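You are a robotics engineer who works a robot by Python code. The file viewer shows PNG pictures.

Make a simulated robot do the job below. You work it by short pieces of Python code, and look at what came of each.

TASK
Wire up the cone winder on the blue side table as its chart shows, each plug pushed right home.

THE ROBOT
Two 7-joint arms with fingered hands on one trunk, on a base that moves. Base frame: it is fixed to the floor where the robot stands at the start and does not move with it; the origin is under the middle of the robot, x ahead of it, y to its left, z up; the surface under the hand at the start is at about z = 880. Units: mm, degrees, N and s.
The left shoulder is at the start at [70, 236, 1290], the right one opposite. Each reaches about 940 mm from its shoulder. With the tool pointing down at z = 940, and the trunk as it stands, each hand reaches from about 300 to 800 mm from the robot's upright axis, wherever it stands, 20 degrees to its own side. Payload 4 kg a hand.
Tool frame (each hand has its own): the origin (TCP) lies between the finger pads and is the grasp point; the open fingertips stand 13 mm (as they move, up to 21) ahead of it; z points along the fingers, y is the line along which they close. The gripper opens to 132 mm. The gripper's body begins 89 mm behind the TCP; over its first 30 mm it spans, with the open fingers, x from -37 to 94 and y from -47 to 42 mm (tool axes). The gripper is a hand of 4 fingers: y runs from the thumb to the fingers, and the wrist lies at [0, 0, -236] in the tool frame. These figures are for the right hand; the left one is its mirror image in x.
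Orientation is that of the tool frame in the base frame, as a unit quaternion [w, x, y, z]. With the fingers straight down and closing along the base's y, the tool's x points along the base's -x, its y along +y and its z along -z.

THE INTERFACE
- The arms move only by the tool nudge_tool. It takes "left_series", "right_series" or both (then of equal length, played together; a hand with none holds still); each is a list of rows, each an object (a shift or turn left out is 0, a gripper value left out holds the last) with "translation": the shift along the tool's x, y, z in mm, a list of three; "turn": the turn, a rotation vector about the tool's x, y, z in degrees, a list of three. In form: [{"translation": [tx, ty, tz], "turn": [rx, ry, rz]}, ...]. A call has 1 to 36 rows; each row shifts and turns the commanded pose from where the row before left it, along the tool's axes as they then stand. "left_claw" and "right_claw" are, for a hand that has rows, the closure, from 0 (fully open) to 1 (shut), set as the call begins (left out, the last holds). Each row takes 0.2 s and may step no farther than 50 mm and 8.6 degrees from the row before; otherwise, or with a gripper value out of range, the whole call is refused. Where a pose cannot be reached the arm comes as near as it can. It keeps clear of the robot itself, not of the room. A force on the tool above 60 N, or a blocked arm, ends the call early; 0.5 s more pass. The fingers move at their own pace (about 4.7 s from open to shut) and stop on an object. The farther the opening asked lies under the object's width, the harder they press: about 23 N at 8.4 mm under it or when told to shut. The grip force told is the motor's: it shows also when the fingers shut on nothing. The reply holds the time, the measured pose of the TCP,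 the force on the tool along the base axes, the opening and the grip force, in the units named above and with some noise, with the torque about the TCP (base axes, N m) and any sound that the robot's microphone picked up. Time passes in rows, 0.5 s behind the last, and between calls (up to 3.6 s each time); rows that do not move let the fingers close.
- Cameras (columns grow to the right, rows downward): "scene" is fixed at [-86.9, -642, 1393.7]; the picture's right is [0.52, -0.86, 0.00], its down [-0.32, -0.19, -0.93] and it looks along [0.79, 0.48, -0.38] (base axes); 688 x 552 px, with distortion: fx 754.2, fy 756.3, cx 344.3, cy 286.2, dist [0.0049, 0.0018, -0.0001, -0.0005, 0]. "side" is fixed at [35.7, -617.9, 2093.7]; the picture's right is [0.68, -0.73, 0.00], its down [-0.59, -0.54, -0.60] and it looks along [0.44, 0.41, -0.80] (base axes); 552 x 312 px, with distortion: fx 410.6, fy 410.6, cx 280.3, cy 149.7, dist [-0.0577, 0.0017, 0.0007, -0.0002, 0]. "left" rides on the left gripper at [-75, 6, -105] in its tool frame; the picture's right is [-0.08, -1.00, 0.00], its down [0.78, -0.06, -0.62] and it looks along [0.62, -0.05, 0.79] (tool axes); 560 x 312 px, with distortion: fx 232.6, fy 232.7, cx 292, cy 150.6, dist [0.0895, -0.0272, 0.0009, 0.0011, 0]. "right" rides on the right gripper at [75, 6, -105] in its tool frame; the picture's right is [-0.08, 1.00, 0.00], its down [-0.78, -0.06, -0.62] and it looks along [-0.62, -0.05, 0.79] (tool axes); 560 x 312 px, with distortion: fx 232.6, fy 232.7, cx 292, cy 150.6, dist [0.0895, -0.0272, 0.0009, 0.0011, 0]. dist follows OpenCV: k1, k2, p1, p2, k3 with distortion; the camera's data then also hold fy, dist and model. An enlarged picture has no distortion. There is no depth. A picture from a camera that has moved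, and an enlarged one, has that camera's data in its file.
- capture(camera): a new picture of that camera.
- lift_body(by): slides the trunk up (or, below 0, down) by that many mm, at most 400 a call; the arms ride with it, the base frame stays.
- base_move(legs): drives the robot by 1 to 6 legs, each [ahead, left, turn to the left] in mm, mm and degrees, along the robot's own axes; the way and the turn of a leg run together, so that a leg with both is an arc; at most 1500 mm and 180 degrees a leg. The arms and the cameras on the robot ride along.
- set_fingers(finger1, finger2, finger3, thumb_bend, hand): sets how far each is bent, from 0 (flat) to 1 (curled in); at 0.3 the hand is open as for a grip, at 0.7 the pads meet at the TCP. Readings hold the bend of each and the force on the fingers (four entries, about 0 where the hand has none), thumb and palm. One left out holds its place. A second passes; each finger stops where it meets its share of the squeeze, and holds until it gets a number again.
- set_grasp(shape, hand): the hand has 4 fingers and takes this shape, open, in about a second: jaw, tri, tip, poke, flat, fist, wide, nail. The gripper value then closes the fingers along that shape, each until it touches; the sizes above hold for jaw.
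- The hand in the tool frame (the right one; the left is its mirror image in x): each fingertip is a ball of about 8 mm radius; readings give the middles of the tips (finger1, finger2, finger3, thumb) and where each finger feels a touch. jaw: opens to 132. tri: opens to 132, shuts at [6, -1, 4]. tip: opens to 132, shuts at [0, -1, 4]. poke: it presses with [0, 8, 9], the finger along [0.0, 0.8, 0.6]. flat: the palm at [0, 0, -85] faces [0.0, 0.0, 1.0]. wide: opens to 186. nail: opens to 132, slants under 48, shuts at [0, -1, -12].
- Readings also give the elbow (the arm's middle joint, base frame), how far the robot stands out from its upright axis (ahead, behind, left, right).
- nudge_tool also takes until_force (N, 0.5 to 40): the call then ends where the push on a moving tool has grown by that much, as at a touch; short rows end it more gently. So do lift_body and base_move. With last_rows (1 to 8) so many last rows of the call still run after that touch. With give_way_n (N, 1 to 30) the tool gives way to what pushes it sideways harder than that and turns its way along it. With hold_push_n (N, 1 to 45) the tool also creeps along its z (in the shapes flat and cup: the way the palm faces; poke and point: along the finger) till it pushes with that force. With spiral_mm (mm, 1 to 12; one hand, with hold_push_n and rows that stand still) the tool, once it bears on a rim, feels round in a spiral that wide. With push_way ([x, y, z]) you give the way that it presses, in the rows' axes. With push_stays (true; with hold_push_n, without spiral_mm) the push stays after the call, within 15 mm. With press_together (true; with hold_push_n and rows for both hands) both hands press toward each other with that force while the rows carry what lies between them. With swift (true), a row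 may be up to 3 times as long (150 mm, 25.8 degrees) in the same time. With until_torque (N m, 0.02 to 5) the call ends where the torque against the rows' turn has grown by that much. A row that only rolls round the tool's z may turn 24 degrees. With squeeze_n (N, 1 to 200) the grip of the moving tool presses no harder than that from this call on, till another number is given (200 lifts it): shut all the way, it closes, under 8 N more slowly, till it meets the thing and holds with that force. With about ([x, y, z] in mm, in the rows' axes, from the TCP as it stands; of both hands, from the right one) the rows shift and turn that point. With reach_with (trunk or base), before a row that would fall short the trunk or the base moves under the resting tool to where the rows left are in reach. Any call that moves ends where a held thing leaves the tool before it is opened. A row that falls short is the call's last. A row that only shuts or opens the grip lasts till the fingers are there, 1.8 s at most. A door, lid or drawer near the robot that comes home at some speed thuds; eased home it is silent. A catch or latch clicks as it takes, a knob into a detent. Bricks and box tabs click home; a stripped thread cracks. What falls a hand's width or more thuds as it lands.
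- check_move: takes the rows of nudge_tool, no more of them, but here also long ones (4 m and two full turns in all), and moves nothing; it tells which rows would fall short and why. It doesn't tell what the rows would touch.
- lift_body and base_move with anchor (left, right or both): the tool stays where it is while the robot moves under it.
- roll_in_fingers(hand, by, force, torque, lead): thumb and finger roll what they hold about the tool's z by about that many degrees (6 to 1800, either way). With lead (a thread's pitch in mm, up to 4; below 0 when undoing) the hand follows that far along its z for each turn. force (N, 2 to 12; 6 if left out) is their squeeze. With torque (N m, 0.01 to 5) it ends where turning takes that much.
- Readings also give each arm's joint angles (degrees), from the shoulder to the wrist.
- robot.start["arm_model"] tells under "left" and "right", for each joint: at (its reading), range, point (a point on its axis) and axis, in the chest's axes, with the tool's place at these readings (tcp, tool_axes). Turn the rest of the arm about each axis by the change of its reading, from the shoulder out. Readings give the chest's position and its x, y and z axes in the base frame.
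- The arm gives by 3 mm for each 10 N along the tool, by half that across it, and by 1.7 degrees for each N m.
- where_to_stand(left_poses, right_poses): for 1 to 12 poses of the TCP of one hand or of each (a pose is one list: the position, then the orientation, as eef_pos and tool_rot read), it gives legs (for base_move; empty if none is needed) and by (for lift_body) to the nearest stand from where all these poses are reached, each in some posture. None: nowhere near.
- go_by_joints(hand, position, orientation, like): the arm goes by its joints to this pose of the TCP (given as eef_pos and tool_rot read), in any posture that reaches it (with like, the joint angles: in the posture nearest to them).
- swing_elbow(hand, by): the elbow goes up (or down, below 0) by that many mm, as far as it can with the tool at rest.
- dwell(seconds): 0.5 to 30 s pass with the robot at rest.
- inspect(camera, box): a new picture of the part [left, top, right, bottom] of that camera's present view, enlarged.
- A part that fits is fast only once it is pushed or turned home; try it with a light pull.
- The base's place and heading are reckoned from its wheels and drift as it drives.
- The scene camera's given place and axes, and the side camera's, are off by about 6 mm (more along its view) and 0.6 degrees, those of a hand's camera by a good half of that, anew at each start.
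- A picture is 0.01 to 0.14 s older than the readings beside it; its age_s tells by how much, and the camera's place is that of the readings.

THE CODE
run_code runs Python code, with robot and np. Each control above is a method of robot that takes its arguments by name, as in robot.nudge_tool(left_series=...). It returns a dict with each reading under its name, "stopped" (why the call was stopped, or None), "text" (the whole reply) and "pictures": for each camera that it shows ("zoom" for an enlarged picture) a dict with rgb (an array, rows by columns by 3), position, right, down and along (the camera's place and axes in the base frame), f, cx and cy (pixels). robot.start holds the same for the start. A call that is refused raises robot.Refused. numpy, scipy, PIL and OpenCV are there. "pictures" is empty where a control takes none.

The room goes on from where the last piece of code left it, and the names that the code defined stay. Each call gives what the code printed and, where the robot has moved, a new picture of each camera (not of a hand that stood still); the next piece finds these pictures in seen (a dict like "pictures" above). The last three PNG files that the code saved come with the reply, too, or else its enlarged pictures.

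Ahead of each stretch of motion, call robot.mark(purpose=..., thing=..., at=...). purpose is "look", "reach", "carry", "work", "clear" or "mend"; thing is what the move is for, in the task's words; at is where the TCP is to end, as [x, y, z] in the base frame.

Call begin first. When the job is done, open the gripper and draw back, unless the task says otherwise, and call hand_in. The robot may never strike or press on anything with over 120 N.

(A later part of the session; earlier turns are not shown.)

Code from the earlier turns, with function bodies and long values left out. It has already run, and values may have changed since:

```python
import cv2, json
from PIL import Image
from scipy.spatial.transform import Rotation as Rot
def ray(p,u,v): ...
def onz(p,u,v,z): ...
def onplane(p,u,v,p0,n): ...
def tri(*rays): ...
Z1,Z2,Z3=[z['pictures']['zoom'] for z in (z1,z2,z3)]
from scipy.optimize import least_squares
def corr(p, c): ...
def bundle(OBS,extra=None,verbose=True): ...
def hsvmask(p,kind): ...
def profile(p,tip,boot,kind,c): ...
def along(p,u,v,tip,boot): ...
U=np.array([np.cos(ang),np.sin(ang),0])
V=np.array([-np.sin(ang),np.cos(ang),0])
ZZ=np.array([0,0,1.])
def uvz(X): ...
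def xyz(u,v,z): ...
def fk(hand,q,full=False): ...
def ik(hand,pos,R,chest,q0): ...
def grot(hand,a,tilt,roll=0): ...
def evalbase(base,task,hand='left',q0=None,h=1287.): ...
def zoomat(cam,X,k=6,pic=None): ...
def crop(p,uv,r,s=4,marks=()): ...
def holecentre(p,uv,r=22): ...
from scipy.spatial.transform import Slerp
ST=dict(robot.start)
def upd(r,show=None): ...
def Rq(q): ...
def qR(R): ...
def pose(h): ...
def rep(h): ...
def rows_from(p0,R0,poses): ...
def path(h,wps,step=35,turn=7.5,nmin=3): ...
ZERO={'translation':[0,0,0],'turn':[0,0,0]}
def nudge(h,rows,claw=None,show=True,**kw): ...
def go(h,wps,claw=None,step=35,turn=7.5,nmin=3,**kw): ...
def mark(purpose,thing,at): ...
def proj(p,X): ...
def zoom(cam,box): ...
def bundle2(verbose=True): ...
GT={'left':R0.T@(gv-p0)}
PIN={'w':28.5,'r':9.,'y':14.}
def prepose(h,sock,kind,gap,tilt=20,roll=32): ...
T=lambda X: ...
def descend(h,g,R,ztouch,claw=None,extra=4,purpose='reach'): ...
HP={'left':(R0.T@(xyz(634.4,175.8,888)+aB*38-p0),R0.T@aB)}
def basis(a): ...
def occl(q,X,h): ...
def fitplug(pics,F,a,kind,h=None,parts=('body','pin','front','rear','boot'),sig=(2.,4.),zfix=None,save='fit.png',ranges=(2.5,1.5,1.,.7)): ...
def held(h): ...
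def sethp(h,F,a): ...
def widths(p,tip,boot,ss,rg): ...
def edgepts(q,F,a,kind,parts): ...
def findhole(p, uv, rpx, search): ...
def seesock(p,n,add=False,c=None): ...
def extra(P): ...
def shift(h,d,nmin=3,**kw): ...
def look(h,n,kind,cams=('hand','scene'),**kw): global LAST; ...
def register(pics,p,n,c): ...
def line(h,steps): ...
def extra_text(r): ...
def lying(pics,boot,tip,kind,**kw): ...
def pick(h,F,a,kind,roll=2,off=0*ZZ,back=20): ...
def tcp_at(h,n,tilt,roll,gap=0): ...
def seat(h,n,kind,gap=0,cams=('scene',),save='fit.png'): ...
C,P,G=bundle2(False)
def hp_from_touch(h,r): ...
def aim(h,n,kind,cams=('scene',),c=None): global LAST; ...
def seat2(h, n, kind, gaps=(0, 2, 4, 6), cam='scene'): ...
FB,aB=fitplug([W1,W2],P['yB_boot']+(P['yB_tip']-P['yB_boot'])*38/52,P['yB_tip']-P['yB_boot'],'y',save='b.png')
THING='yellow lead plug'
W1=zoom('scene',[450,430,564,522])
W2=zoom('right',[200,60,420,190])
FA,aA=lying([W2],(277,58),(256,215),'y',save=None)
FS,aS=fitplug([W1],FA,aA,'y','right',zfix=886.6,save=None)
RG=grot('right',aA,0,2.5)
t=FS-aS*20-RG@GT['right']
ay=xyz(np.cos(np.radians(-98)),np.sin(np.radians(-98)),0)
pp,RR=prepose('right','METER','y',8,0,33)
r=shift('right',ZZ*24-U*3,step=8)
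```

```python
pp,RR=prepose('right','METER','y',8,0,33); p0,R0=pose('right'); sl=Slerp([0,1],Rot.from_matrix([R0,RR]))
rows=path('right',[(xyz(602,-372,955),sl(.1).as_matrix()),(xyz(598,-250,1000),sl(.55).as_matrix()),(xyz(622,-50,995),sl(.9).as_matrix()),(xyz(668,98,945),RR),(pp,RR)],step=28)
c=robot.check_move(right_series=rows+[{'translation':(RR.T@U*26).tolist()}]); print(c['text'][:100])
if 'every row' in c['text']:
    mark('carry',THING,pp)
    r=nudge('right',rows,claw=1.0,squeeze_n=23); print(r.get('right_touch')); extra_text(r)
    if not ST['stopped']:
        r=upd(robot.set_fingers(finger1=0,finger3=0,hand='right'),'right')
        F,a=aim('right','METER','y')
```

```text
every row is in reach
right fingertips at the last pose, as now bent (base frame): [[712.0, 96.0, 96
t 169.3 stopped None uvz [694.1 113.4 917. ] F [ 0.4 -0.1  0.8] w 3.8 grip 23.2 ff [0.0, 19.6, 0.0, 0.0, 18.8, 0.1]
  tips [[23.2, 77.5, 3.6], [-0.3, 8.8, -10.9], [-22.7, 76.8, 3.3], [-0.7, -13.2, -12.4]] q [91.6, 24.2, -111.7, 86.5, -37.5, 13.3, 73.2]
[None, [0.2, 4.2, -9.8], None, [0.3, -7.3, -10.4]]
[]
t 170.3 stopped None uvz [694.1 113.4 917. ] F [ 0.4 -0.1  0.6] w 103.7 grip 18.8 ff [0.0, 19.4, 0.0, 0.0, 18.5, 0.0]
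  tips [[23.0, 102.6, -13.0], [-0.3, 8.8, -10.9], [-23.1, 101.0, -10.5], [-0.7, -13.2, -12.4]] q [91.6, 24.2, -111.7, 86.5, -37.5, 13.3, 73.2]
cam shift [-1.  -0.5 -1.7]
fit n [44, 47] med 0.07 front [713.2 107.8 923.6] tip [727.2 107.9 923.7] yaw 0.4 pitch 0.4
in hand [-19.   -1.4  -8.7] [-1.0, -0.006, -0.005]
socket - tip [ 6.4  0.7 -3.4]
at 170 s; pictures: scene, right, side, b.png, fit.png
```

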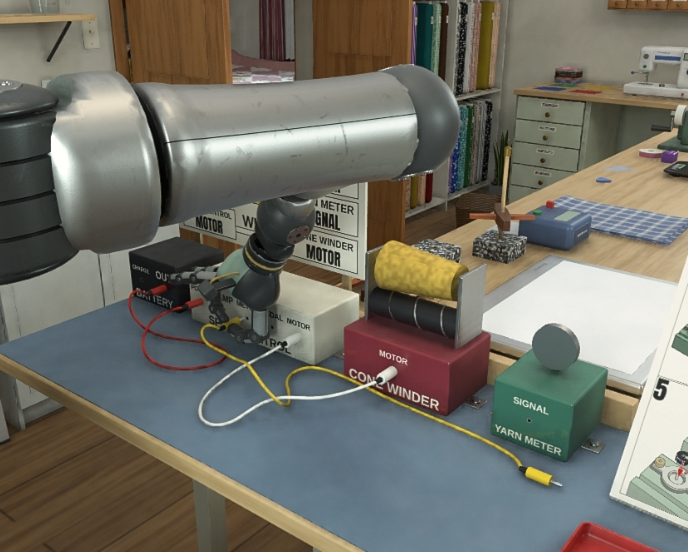

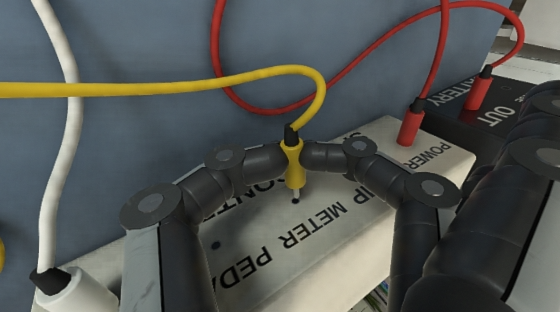

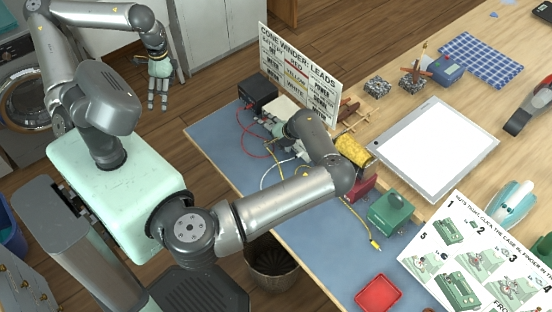

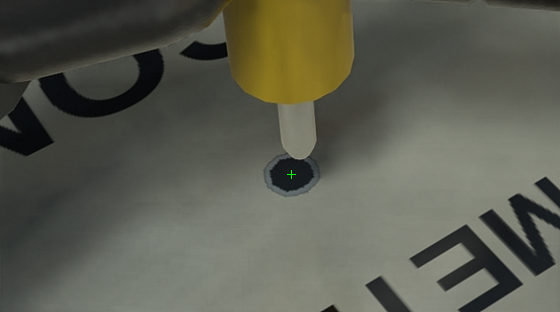

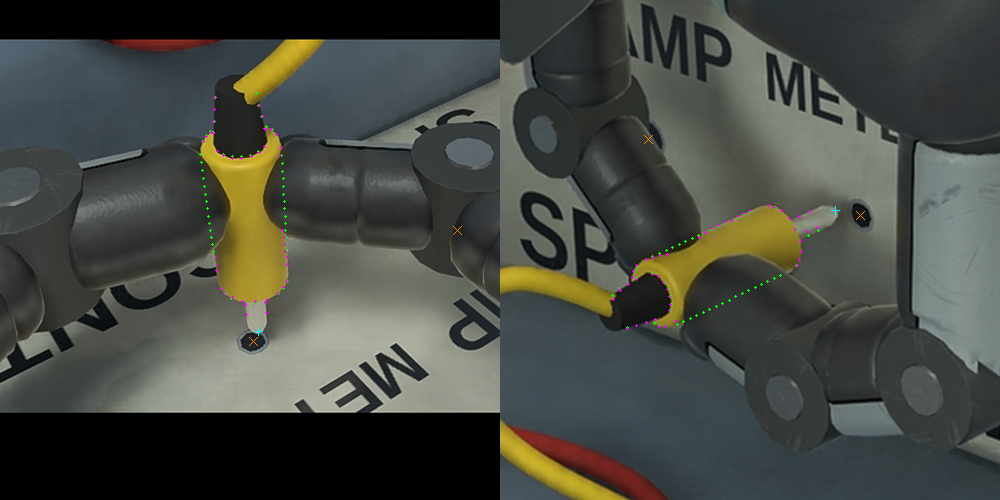

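```python
mark('work',THING,pose('right')[0]+xyz(20.5,.7,-3.4))
r=shift('right',xyz(1.8,.7,-3.4),step=4)
F,a=aim('right','METER','y')
```

```text
t 171.2 stopped None uvz [695.8 113.1 912.5] F [ 0.1  0.4 -0.1] w 103.7 grip 18.6 ff [0.1, 19.4, 0.1, 0.1, 18.3, 0.1]
  tips [[23.5, 104.0, -13.1], [-0.3, 8.8, -10.9], [-22.6, 99.3, -10.4], [-0.7, -13.2, -12.4]] q [91.1, 23.9, -111.9, 85.6, -37.2, 13.5, 72.7]
cam shift [-1.   0.  -1.3]
fit n [43, 47] med 0.06 front [715.5 107.8 919.3] tip [729.5 107.9 919.4] yaw 0.3 pitch 0.4
in hand [-19.7  -1.1  -8.7] [-1.0, -0.006, -0.006]
socket - tip [4.1 0.7 0.9]
at 171 s; pictures: scene, right, side, b.png, fit.png
```

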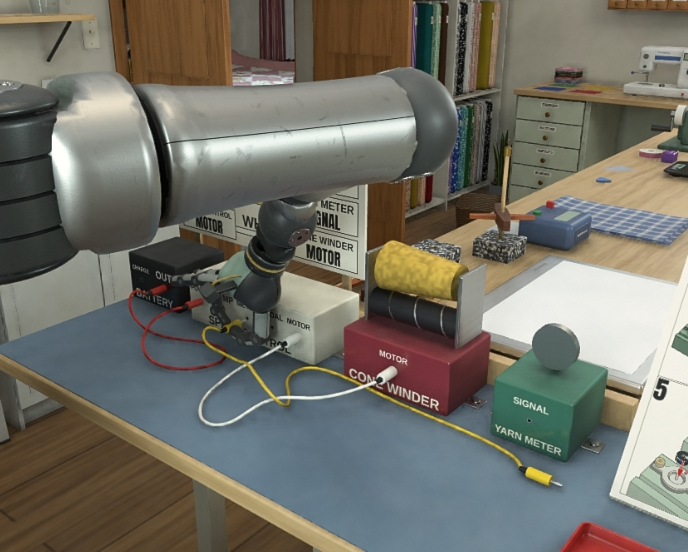

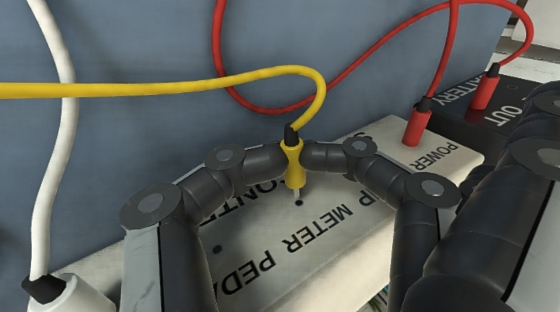

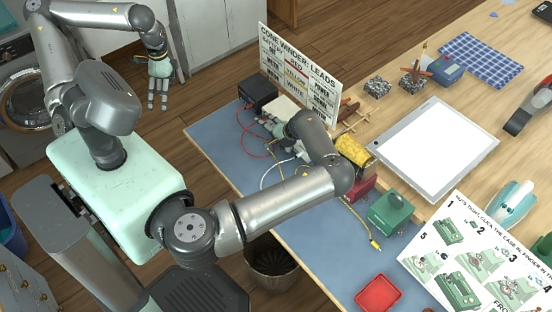

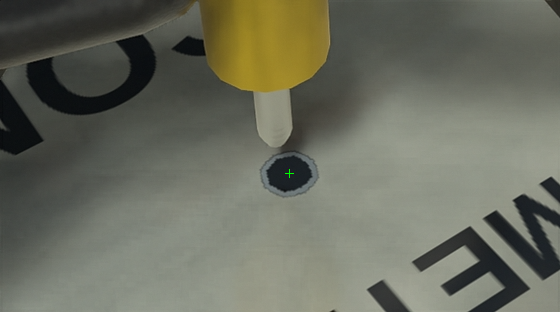

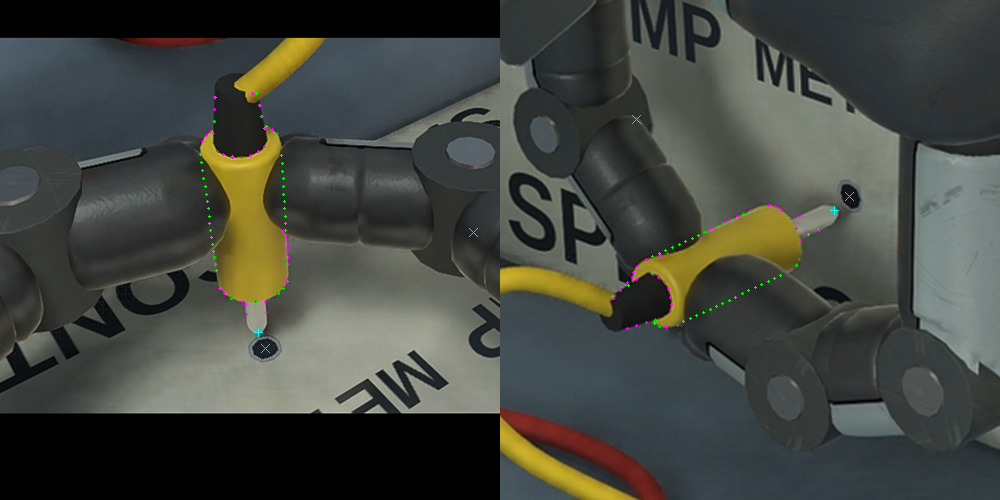

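```python
r=nudge('right',line('right',[xyz(1,.5,.55),xyz(1,.2,.25),xyz(.5,0,0)]))
F,a=aim('right','METER','y')
```

```text
t 171.9 stopped None uvz [698.  112.4 913.9] F [ 0.5  0.1 -1.2] w 103.7 grip 18.4 ff [0.0, 19.4, 0.0, 0.0, 18.2, 0.0]
  tips [[23.5, 104.0, -13.1], [-0.3, 8.8, -10.9], [-22.6, 99.3, -10.4], [-0.7, -13.2, -12.4]] q [91.2, 23.8, -111.8, 85.3, -37.3, 13.7, 72.6]
cam shift [-1.  -0.8 -1.8]
fit n [44, 46] med 0.07 front [717.  107.5 920.5] tip [731.  107.6 920.5] yaw 0.3 pitch 0.4
in hand [-19.   -0.8  -8.2] [-1.0, -0.005, -0.003]
socket - tip [ 2.6  1.  -0.2]
at 172 s; pictures: scene, side, b.png, fit.png
```

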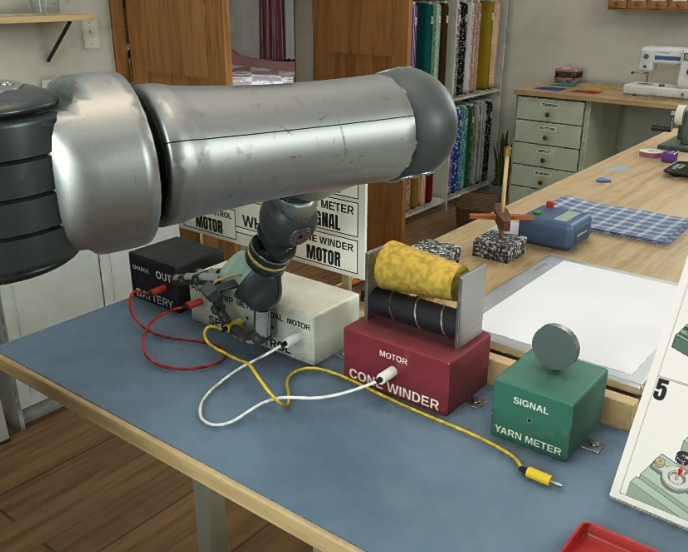

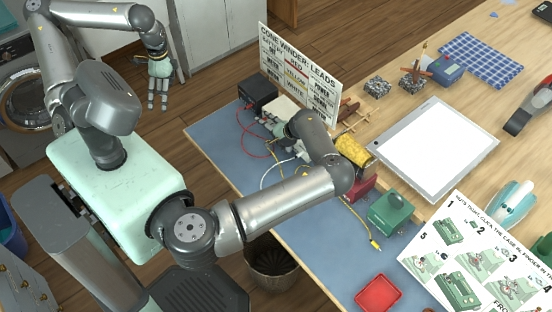

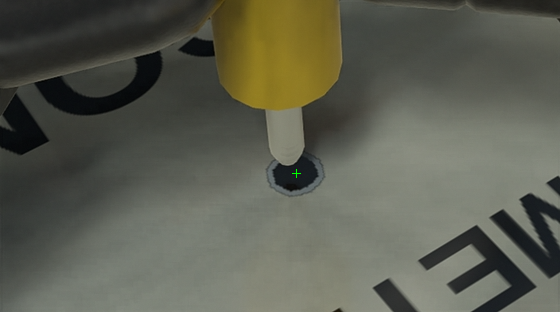

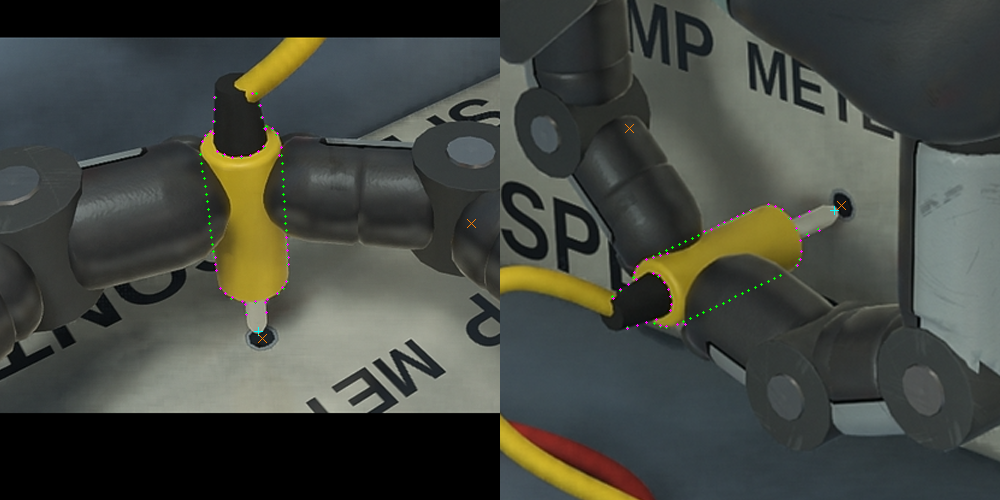

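```python
r=nudge('right',line('right',[xyz(.4,.85,-.1),U*.6]+[U*.8]*4+[U*1.2]*3),until_force=5); extra_text(r); print(ST['right_moment'],r.get('right_touch'))
g=seat2('right','METER','y')
if 5<g<12:
    Fv=uvz(np.array(ST['right_ft_force']))
    r=nudge('right',line('right',[xyz(1.2,np.clip(Fv[1]*.2,-.6,.6),np.clip(Fv[2]*.2,-.6,.6))]+[U*1.2]*(int(round((g+4.8)/1.2))-1)),until_force=17); extra_text(r); print(ST['right_moment'],r.get('right_touch'))
    g=seat2('right','METER','y')
```

```text
t 174.1 stopped None uvz [703.4 115.3 913.1] F [-3.2 -0.7 -0.3] w 103.7 grip 19.3 ff [0.0, 19.5, 0.0, 0.1, 19.2, 0.0]
  tips [[23.5, 104.0, -13.1], [-0.3, 8.8, -10.9], [-22.7, 100.5, -9.6], [-0.7, -13.2, -12.4]] q [91.0, 22.9, -111.8, 83.3, -37.5, 14.8, 72.1]
[]
[0.0, -0.09, -0.05] [None, [-0.5, 3.6, -9.9], None, [-0.8, -6.4, -10.0]]
METER gap 10.5
t 176.9 stopped None uvz [715.5 114.3 913.7] F [-12.5  -1.2   1.9] w 103.7 grip 19.8 ff [0.0, 20.3, 0.0, 0.0, 19.9, 0.0]
  tips [[23.5, 104.0, -13.1], [-0.3, 8.8, -10.9], [-22.8, 101.1, -10.4], [-0.7, -13.2, -12.4]] q [90.7, 21.7, -111.9, 79.8, -37.8, 17.0, 70.7]
['heard: snap']
[0.0, -0.1, -0.09] [None, [0.1, 4.1, -9.4], None, [-0.3, -6.9, -10.0]]
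METER gap 0.1
at 177 s; pictures: scene, right, side, seat_METER.png
```

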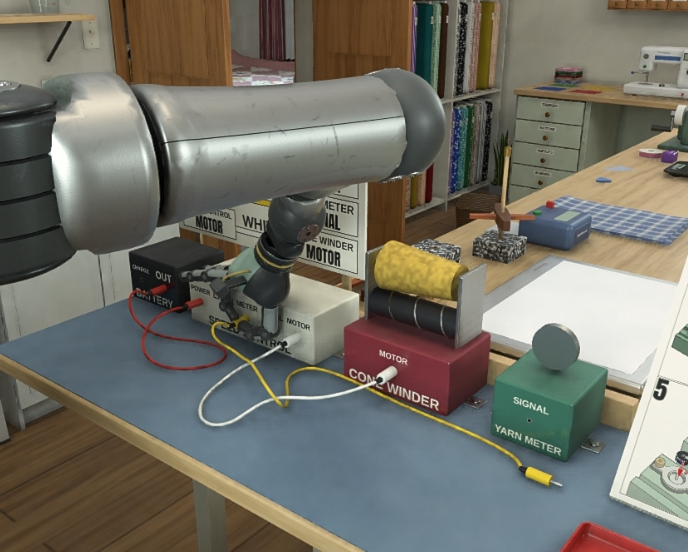

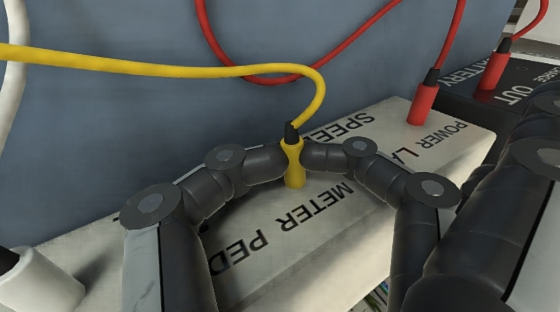

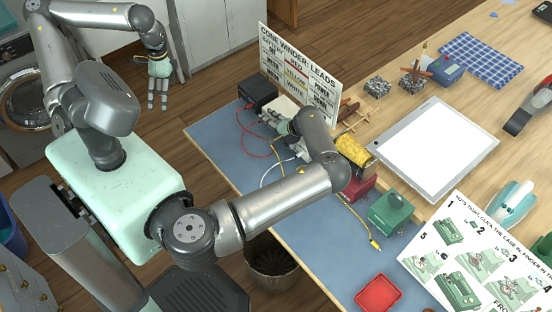

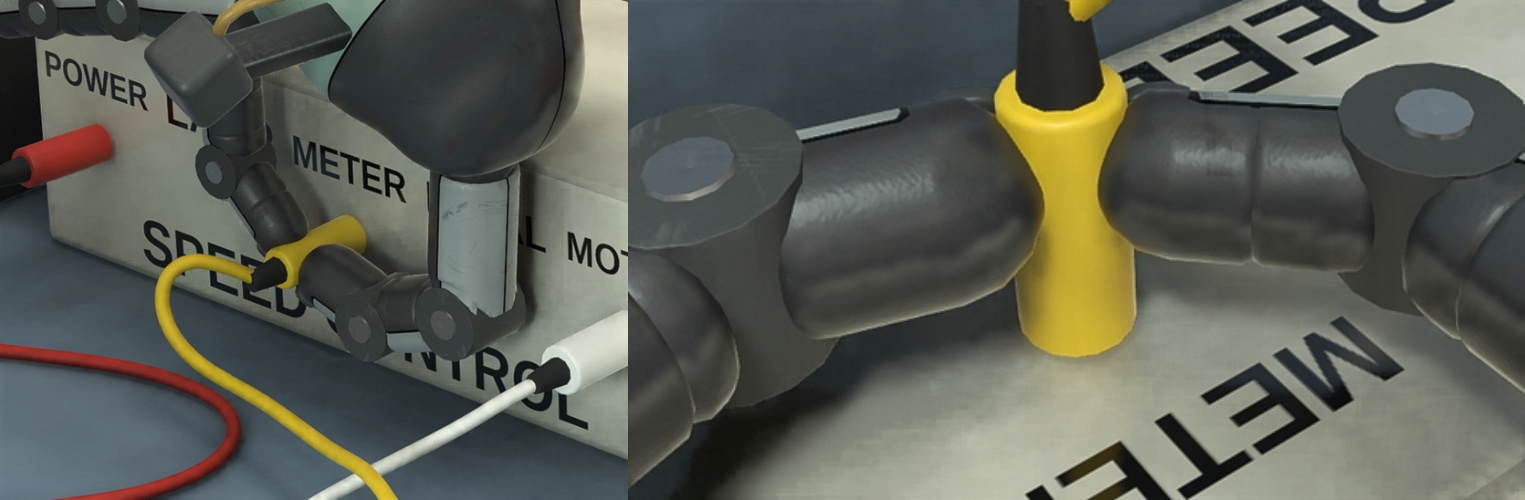

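```python
r=nudge('right',line('right',[-U*1.5]*5)); extra_text(r); g=seat2(None,'METER','y')
if uvz(np.array(ST['right_ft_force']))[0]<1:
    r=nudge('right',line('right',[-U*.8]*2)); g=seat2(None,'METER','y')
W1=zoom('scene',[470,420,584,512]); W2=zoom('side',[335,210,427,262])
FB,aB=fitplug([W1,W2],FB,aB,'y',save=None); aB[2]=0
RG=grot('right',-V,0,0); hov=xyz(612,-390,940)
p0,R0=pose('right'); up=p0-R0[:,2]*38-U*6; sl=Slerp([0,1],Rot.from_matrix([R0,RG]))
rows=[ZERO]*2+path('right',[(up,None),(xyz(650,10,1010),sl(.2).as_matrix()),(xyz(608,-320,990),sl(.92).as_matrix()),(hov,RG)],step=34)
c=robot.check_move(right_series=rows); print(c['text'][:100])
if 'every row' in c['text'] and g<.6:
    mark('reach',THING,hov)
    r=nudge('right',rows,claw=0.0)
    r=upd(robot.set_fingers(finger1=.31,finger2=.31,finger3=.31,hand='right'),'right')
    p0,R0=pose('right'); print([uvz(p0+R0@np.array(t)) for t in ST['right_fingertips']]); seat2(None,'METER','y')
```

```text
t 178.2 stopped None uvz [714.1 115.1 912.8] F [ 1.8 -0.8 -0.2] w 103.7 grip 19.0 ff [0.0, 19.6, 0.0, 0.1, 19.1, 0.0]
  tips [[23.5, 104.0, -13.1], [-0.3, 8.8, -10.9], [-22.8, 101.1, -10.4], [-0.7, -13.2, -12.4]] q [90.8, 22.3, -111.6, 81.0, -37.9, 15.9, 71.1]
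[]
METER gap -0.1
fit n [58, 61] med 0.04 front [ 684.4 -407.5  886.5] tip [ 684.1 -421.5  886.5] yaw -91.3 pitch -0.2
every row is in reach
right fingertips at the last pose, as now bent (base frame): [[665.0, -452.0, 
t 186.4 stopped None uvz [ 612.1 -389.8  936.6] F [-0.1  0.4  0. ] w 131.9 grip 0.1 ff [0.0, 0.1, 0.0, 0.1, 0.0, 0.1]
  tips [[23.6, 101.5, -10.4], [0.1, 73.3, 5.0], [-22.8, 101.1, -10.4], [-0.3, -75.6, 3.8]] q [111.1, 74.1, -122.3, 104.5, -76.7, 2.7, 125.8]
t 187.6 stopped None uvz [ 612.2 -389.7  936.5] F [-0.3 -0.2  0.6] w 141.5 grip 0.0 ff [0.0, 0.0, 0.1, 0.1, 0.0, 0.0]
  tips [[23.2, 78.8, 2.8], [-0.8, 71.5, 4.5], [-23.0, 84.5, 1.9], [-0.3, -75.6, 3.8]] q [111.0, 74.1, -122.3, 104.5, -76.7, 2.7, 125.8]
[array([ 690.8, -366. ,  933.7]), array([ 683.7, -390. ,  931.9]), array([ 696.8, -412.2,  934.4]), array([ 536.6, -390.5,  932.8])]
METER gap -0.3
at 188 s; pictures: scene, right, side, seat_METER.png
```

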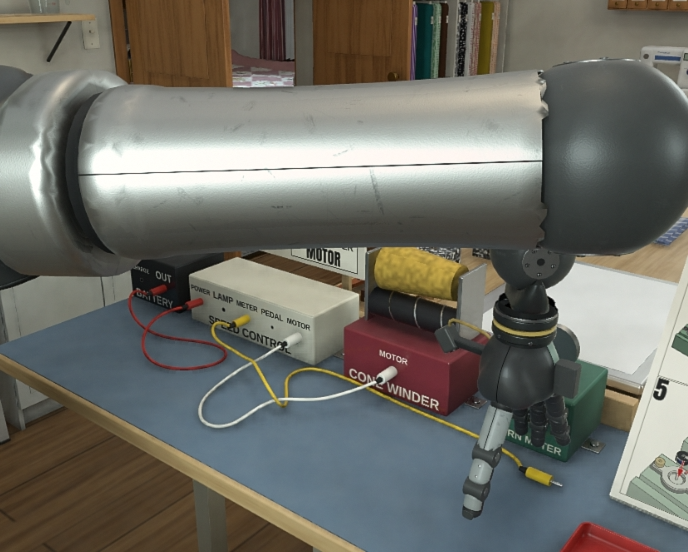

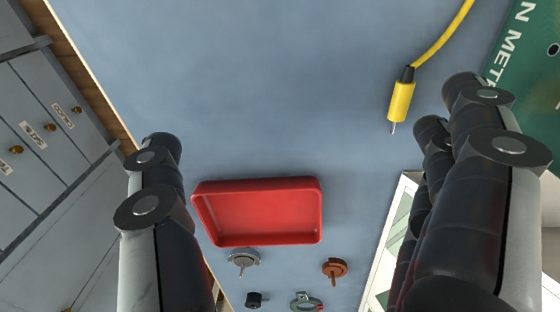

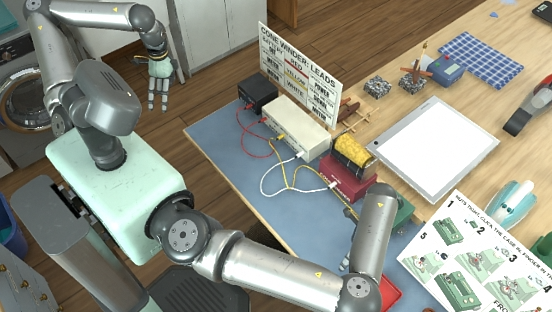

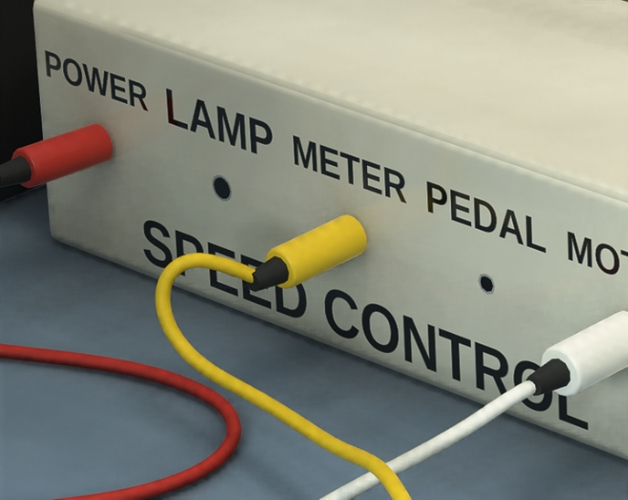

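```python
mark('work',THING,xyz(553,-388,897))
r=go('right',[(xyz(632,-391,915),None),(xyz(633,-391,897.5),None)],step=6,until_force=4)
if not ST['stopped']:
    r=go('right',[(xyz(553,-386,897),None)],step=8)
    mark('reach',THING,xyz(600,-380,920))
    r=go('right',[(xyz(558,-386,912),None),(xyz(600,-380,920),None)],step=5,nmin=16,claw=0.84)
W1=zoom('scene',[440,430,554,522]); W2=zoom('right',[200,60,420,190])
```

```text
t 190.0 stopped None uvz [ 633.1 -391.   898.9] F [ 0.7 -0.5  0.1] w 134.8 grip 0.0 ff [0.0, 0.0, 0.0, 0.0, 0.1, 0.0]
  tips [[22.1, 73.1, 4.4], [-0.8, 71.5, 4.5], [-23.0, 84.5, 1.9], [-0.3, -75.6, 3.8]] q [108.1, 69.1, -127.1, 98.3, -69.0, 3.7, 124.5]
t 192.9 stopped None uvz [ 551.2 -385.2  897.1] F [-0.1 -0.2  1. ] w 135.4 grip 0.2 ff [0.0, 0.0, 0.1, 0.1, 0.1, 0.0]
  tips [[22.1, 73.1, 4.4], [0.1, 73.1, 5.2], [-23.0, 84.5, 1.9], [-0.3, -75.6, 3.8]] q [109.2, 81.6, -125.5, 114.6, -73.5, -4.1, 128.2]
t 196.6 stopped None uvz [ 602.2 -380.6  919.8] F [-0.4  0.5  0. ] w 21.5 grip 0.0 ff [0.0, 0.1, 0.0, 0.0, 0.0, 0.1]
  tips [[22.5, 102.5, -13.3], [-0.1, 19.5, -11.4], [-23.6, 102.8, -13.5], [-0.5, -20.2, -11.6]] q [110.2, 74.1, -124.4, 106.7, -74.0, 1.2, 127.8]
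at 197 s; pictures: scene, right, side, 322_zoom.png, 323_zoom.png
```

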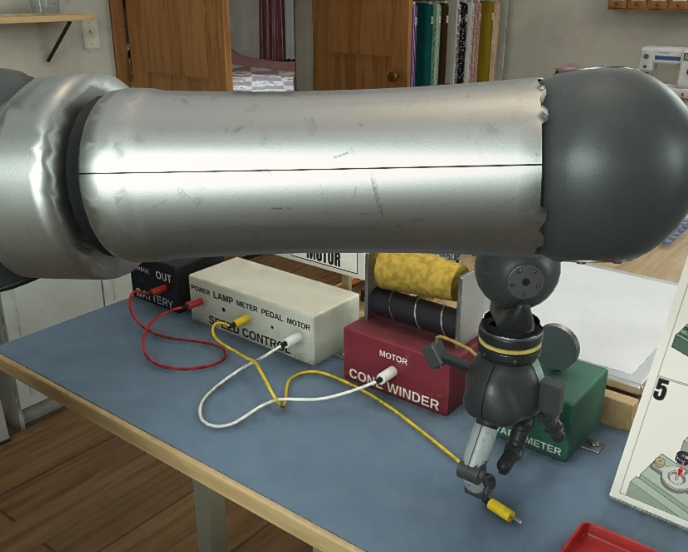

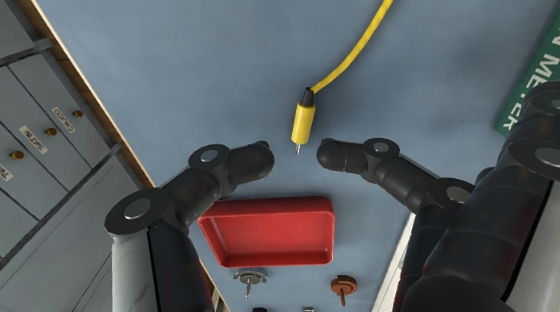

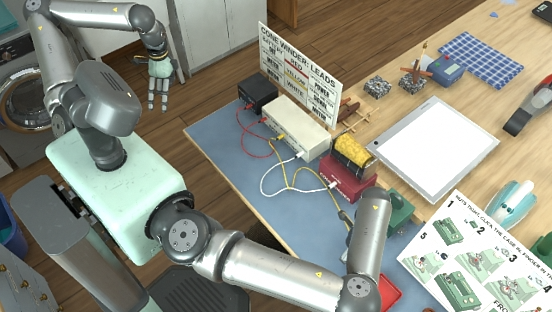

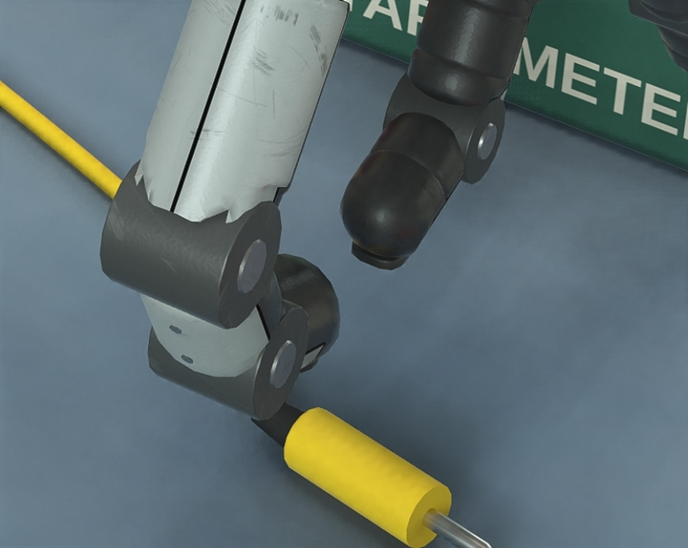

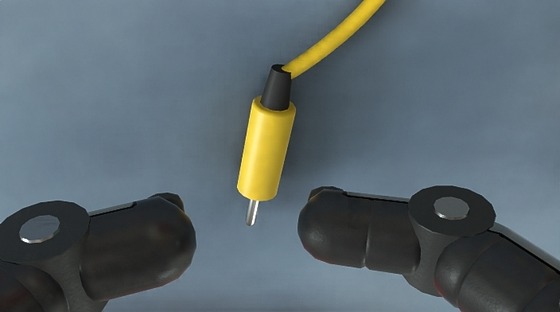

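```python
FB,aB=lying([W2],(281,71),(250,222),'y',save=None)
RG=grot('right',aB,0,2.5); t=FB-aB*20-RG@GT['right']; sp=[uvz(t+RG@np.array([s*23,102.5,-12])) for s in(1,-1)]; print('spare tips',sp)
if sp[0][0]<718:
    pick('right',FB,aB,'y',roll=2.5,off=-U*1.5,back=20.5)
    HP['right']=(np.array([-20,-1.5,-8.]),np.array([-1,0,0.]))
    pp,RR=prepose('right','SIGNAL','y',9,0,32); mark('carry',THING,pp)
    r=shift('right',ZZ*24,step=8); print(r.get('right_touch'))
    if not ST['stopped'] and ST['right_finger forces'][1]>2:
        hp_from_touch('right',r); F,a=look('right','SIGNAL','y',cams=('hand',),save='a.png')
        pp,RR=prepose('right','SIGNAL','y',9,0,32); p0,R0=pose('right'); sl=Slerp([0,1],Rot.from_matrix([R0,RR]))
        rows=path('right',[(xyz(620,-372,925),sl(.5).as_matrix()),(xyz(665,-353,920),sl(.92).as_matrix()),(pp,RR)],step=20)
        # clearance of the spare fingertips to the yarn meter along the way
        p,R=p0.copy(),R0.copy(); cl=[]
        for w in rows:
            p=p+R@w['translation']; R=R@Rot.from_rotvec(np.radians(w['turn'])).as_matrix()
            for s in(1,-1):
                x=uvz(p+R@np.array([s*23,100,-8])); cl.append(max(732-x[0],x[2]-961,x[1]+305 if x[1]<-270 else -245-x[1]))
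        c=robot.check_move(right_series=rows+[{'translation':(RR.T@U*28).tolist()}]); print(c['text'][:100],min(cl))
        if 'every row' in c['text'] and min(cl)>14:
            r=nudge('right',rows,claw=1.0,squeeze_n=23); print(r.get('right_touch')); extra_text(r)
            if not ST['stopped']:
                r=upd(robot.set_fingers(finger1=0,finger3=0,hand='right'),'right')
                F,a=aim('right','SIGNAL','y')
```

```text
fit n [67] med 0.02 front [ 604.7 -400.7  887.1] tip [ 601.6 -414.4  887.1] yaw -102.8 pitch 0.1
spare tips [array([ 714.8, -381.7,  891.4]), array([ 704.6, -426.6,  891.4])]
t 200.5 stopped stopped in row 17 (right hand): the force on the tool changed by as much as was asked; the commanded pose now lies on the row's line, as far along as the tool got uvz [ 608.1 -381.6  877.3] F [-0.  -1.4  0.7] w 21.4 grip 0.1 ff [0.0, 0.0, 0.0, 0.0, 0.3, 0.1]
  tips [[22.5, 102.5, -13.3], [-0.1, 19.5, -11.4], [-23.6, 102.8, -13.5], [0.5, -20.4, -12.6]] q [103.4, 73.4, -124.2, 105.2, -66.6, -3.6, 140.2]
pinch [ 607.  -381.3  889.5] want [ 609.3 -380.7  887.1] None
t 203.6 stopped None uvz [ 610.8 -381.2  880.3] F [ 1.1 -0.6  5.6] w 6.8 grip 4.8 ff [2.5, 3.7, 2.6, 0.0, 3.7, 0.0]
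  tips [[22.4, 88.7, -2.1], [-0.1, 10.6, -11.5], [-23.0, 89.4, -2.1], [0.5, -14.8, -13.2]] q [103.4, 73.8, -123.9, 105.8, -66.3, -4.5, 140.5]
[[22.3, 87.3, 4.9], [0.4, 4.3, -10.4], [-23.0, 86.7, 5.1], [0.1, -6.7, -11.5]]
t 205.2 stopped None uvz [ 609.4 -381.7  901.9] F [-0.  -0.8 -0.5] w 6.8 grip 5.3 ff [0.1, 3.7, 0.0, 0.1, 3.7, 0.1]
  tips [[23.1, 82.3, 1.5], [-0.1, 10.6, -11.5], [-22.6, 83.8, 1.7], [0.5, -14.8, -13.2]] q [105.5, 74.4, -122.1, 106.5, -70.5, -2.8, 140.8]
[None, [-0.3, 4.0, -9.9], None, [0.3, -7.3, -11.4]]
fit n [46] med 0.08 front [ 603.9 -400.8  910.9] tip [ 600.6 -414.4  911. ] yaw -103.2 pitch 0.7
in hand [-19.8  -0.7  -9.1] [-1.0, -0.005, -0.016]
every row is in reach
right fingertips at the last pose, as now bent (base frame): [[654.0, -363.0,  18.215291879451684
t 209.1 stopped None uvz [ 686.9 -351.5  912.5] F [ 0.6 -1.1 -0.9] w 4.2 grip 23.0 ff [0.0, 18.3, 0.1, 0.0, 17.9, 0.0]
  tips [[22.1, 77.3, 2.8], [0.1, 9.0, -10.8], [-22.8, 79.0, 4.4], [0.4, -12.7, -12.5]] q [98.5, 65.8, -123.4, 74.8, -55.1, 40.5, 21.4]
[None, [-0.3, 4.2, -8.6], None, [0.0, -6.4, -9.9]]
[]
t 210.1 stopped None uvz [ 687.2 -351.6  912.6] F [-0.4  0.1  0.8] w 101.7 grip 18.7 ff [0.0, 18.3, 0.0, 0.1, 18.1, 0.0]
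  tips [[23.3, 101.3, -12.3], [0.1, 9.0, -10.8], [-23.0, 102.9, -12.7], [0.4, -12.7, -12.5]] q [98.5, 65.8, -123.3, 74.9, -55.1, 40.4, 21.5]
cam shift [-0.9  0.1 -1.2]
fit n [42, 35] med 0.09 front [ 708.  -355.2  919.1] tip [ 722.  -355.1  919.1] yaw 0.3 pitch -0.2
in hand [-20.7   0.4  -7.8] [-1.0, 0.0, -0.01]
socket - tip [10.1 -0.8  1.3]
at 210 s; pictures: scene, right, side, a.png, b.png, fit.png
```

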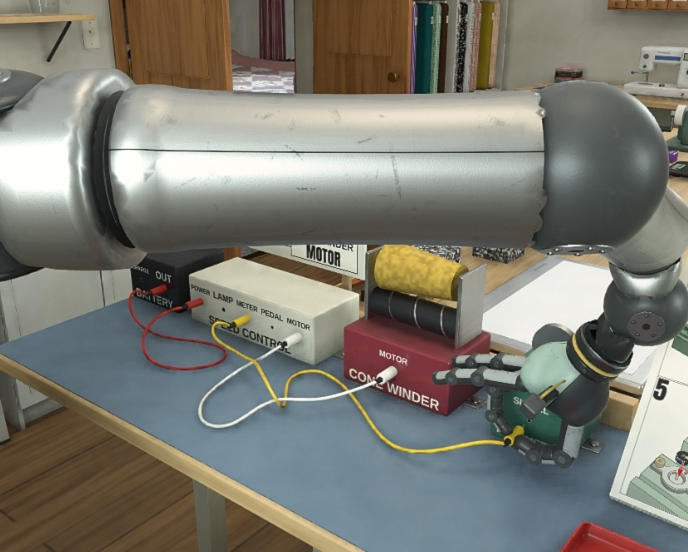

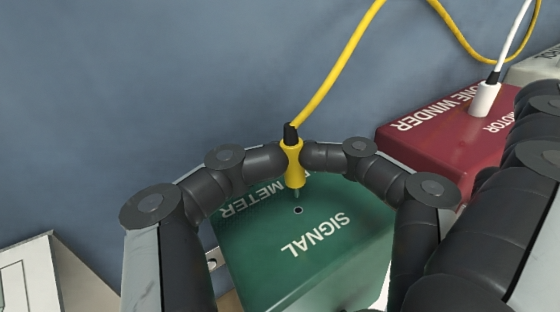

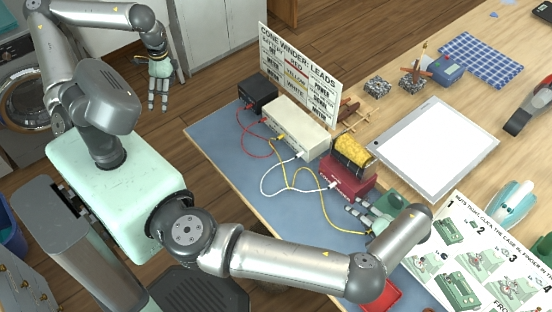

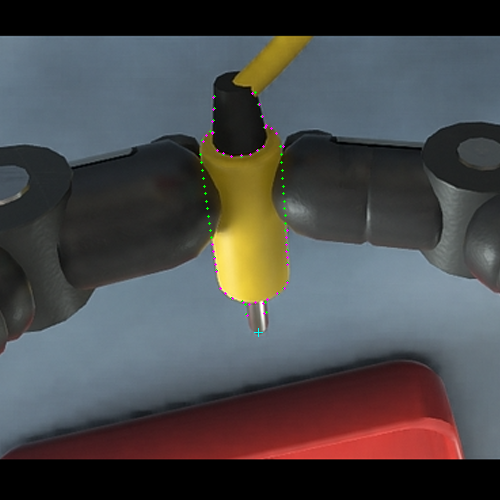

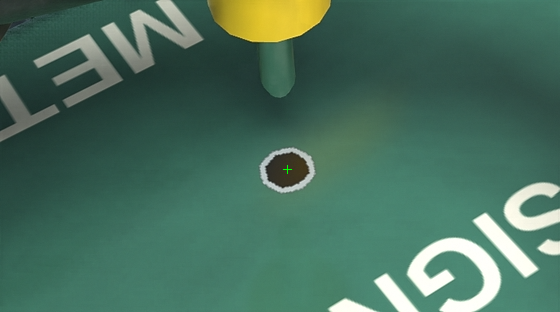

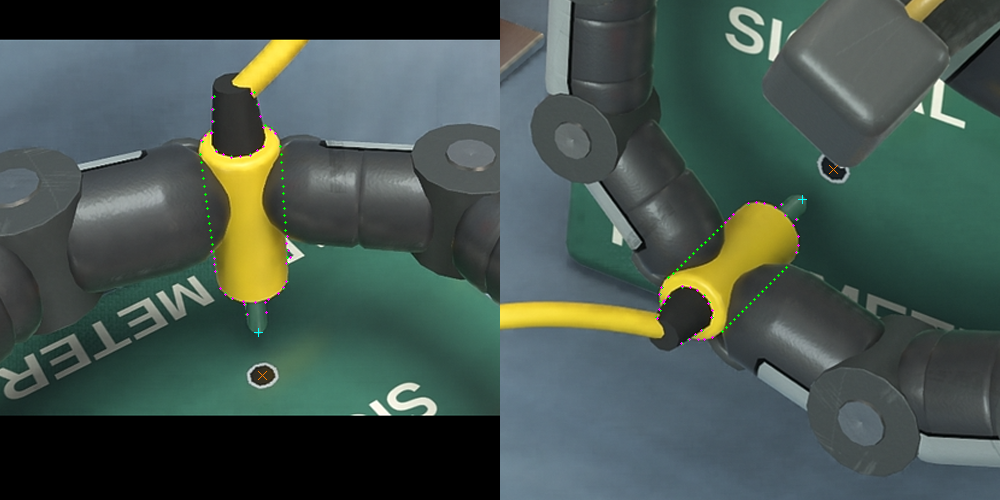

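```python
def faceimg(q,n,vs,zs,blur):
    g=q['rgb'][...,0].astype(np.float32); g=cv2.GaussianBlur(g,(0,0),blur)
    X=P[n]+vs[None,:,None]*V+zs[:,None,None]*ZZ; uv=proj(q,X).astype(np.float32)
    return cv2.remap(g,uv[...,0].copy(),uv[...,1].copy(),cv2.INTER_LINEAR),X
def regface(h,n,ref,box,vr=(-44,44),zr=(-32,28)):
    p=zoom(h,box); vs=np.arange(vr[1],vr[0],-.25); zs=np.arange(zr[1],zr[0],-.25)
    A,X=faceimg(corr(ref,C['scene']),n,vs,zs,.6); q0=corr(p,C[h])
    m=np.array([[not occl(q0,x,h) for x in row[::8]] for row in X[::8]],np.uint8); m=cv2.erode(m,np.ones((3,3),np.uint8)); m=cv2.resize(m,(len(vs),len(zs)),interpolation=cv2.INTER_NEAREST)>0
    F,a=held(h); o=q0['position']; d=X-o; d/=np.linalg.norm(d,axis=2)[...,None]
    for s in np.arange(-38,1,3): m&=np.linalg.norm(np.cross(F+a*s-o,d),axis=2)>9
    x=np.zeros(3)
    for sg in(6,3,1.5):
        bp=lambda I:cv2.GaussianBlur(I,(0,0),sg)-cv2.GaussianBlur(I,(0,0),sg*3)
        Ab=bp(A)[m]; Ab/=Ab.std()
        def res(x):
            q=dict(q0); q['position']=q0['position']+x; B=bp(faceimg(q,n,vs,zs,.6)[0])[m]; return B/B.std()-Ab
        def jac(x): return np.array([(res(x+e*.1)-res(x-e*.1))/.2 for e in np.eye(3)]).T
        s=least_squares(res,x,jac,loss='soft_l1',f_scale=.3); x=s.x
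    q=dict(q0); q['position']=q0['position']+x; B=faceimg(q,n,vs,zs,.6)[0]
    Image.fromarray(np.dstack([A,B*m,B*m]).clip(0,255).astype(np.uint8)).resize((len(vs)*2,len(zs)*2)).save('reg.png'); print('cam shift',uvz(x),'rms',round(s.fun.std(),2)); return x
def aim2(h,n,kind):
    dl=regface(h,n,Z3,[205,165,385,266])
    p=zoom(h,[222,112,362,222]); F,a=fitplug([p],*held(h),kind,h,save=None); F=F+dl
    print('hand only: socket - tip',uvz(P[n]-F-a*PIN[kind]))
    p['position']=p['position']+dl; F,a=fitplug([p,zoomat('scene',F,6)],F,a,kind,h); print('both: socket - tip',uvz(P[n]-F-a*PIN[kind])); return F,a
HP['right']=(np.array([-19.8,-.9,-9.]),np.array([-1,0,-.01]))
F,a=aim2('right','SIGNAL','y')
```

```text
cam shift [-1.6 -0.1 -0.3] rms 0.34
fit n [43] med 0.06 front [ 708.4 -355.5  920.7] tip [ 722.4 -355.4  920.5] yaw 0.7 pitch -0.7
hand only: socket - tip [11.4 -0.3  0.3]
fit n [43, 37] med 0.07 front [ 707.9 -355.2  919.4] tip [ 721.9 -355.1  919.4] yaw 0.3 pitch 0.1
both: socket - tip [10.3 -0.7  1. ]
at 210 s; pictures: reg.png, fit.png
```

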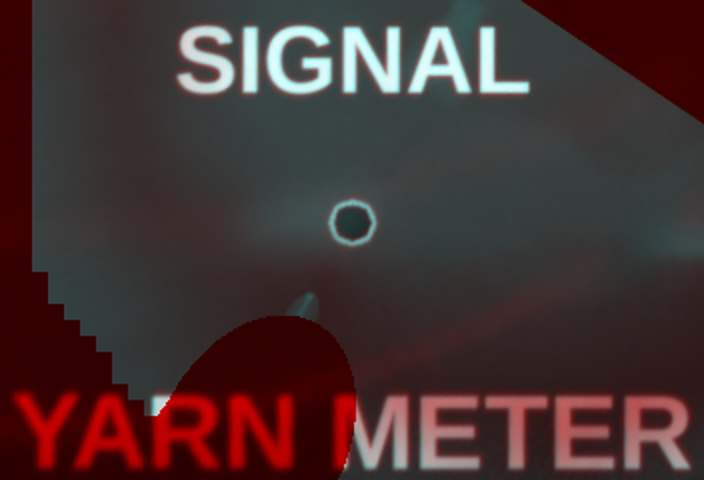

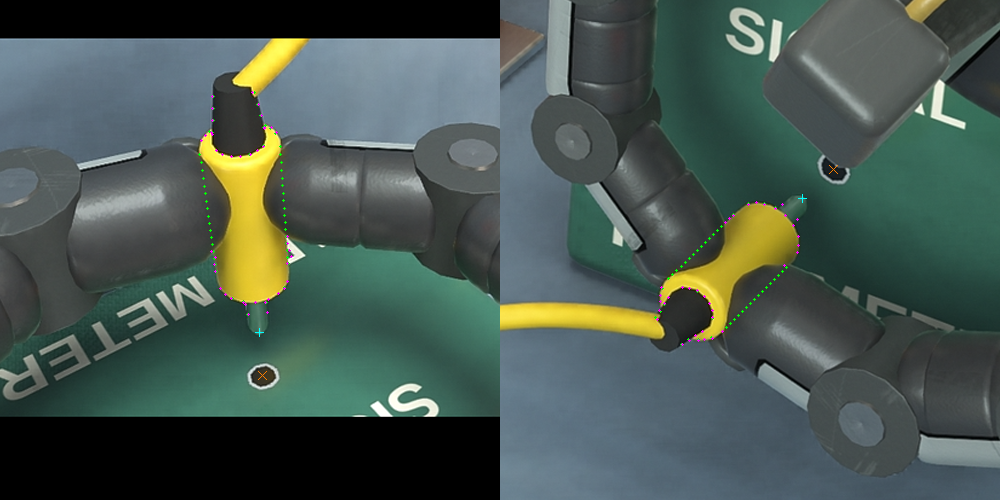

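```python
mark('work',THING,pose('right')[0]+xyz(24.5,-.6,.9))
r=shift('right',xyz(7.3,-.6,.9),step=4)
F,a=aim2('right','SIGNAL','y')
```

```text
t 211.3 stopped None uvz [ 696.9 -351.8  913.7] F [ 0.3 -0.2 -0.5] w 103.3 grip 17.7 ff [0.1, 18.3, 0.0, 0.0, 18.0, 0.1]
  tips [[22.7, 103.8, -12.9], [0.1, 9.0, -10.8], [-23.0, 102.9, -12.7], [0.4, -12.7, -12.5]] q [98.0, 64.3, -123.4, 72.5, -55.1, 41.6, 21.1]
cam shift [-1.8 -0.1 -0.3] rms 0.31
fit n [44] med 0.04 front [ 716.7 -356.5  920.6] tip [ 730.7 -356.3  920.4] yaw 0.6 pitch -0.7
hand only: socket - tip [3.2 0.6 0.4]
fit n [44, 37] med 0.07 front [ 715.8 -356.1  919.5] tip [ 729.8 -356.1  919.5] yaw 0.2 pitch 0.0
both: socket - tip [2.3 0.2 1. ]
at 211 s; pictures: scene, right, side, reg.png, fit.png
```

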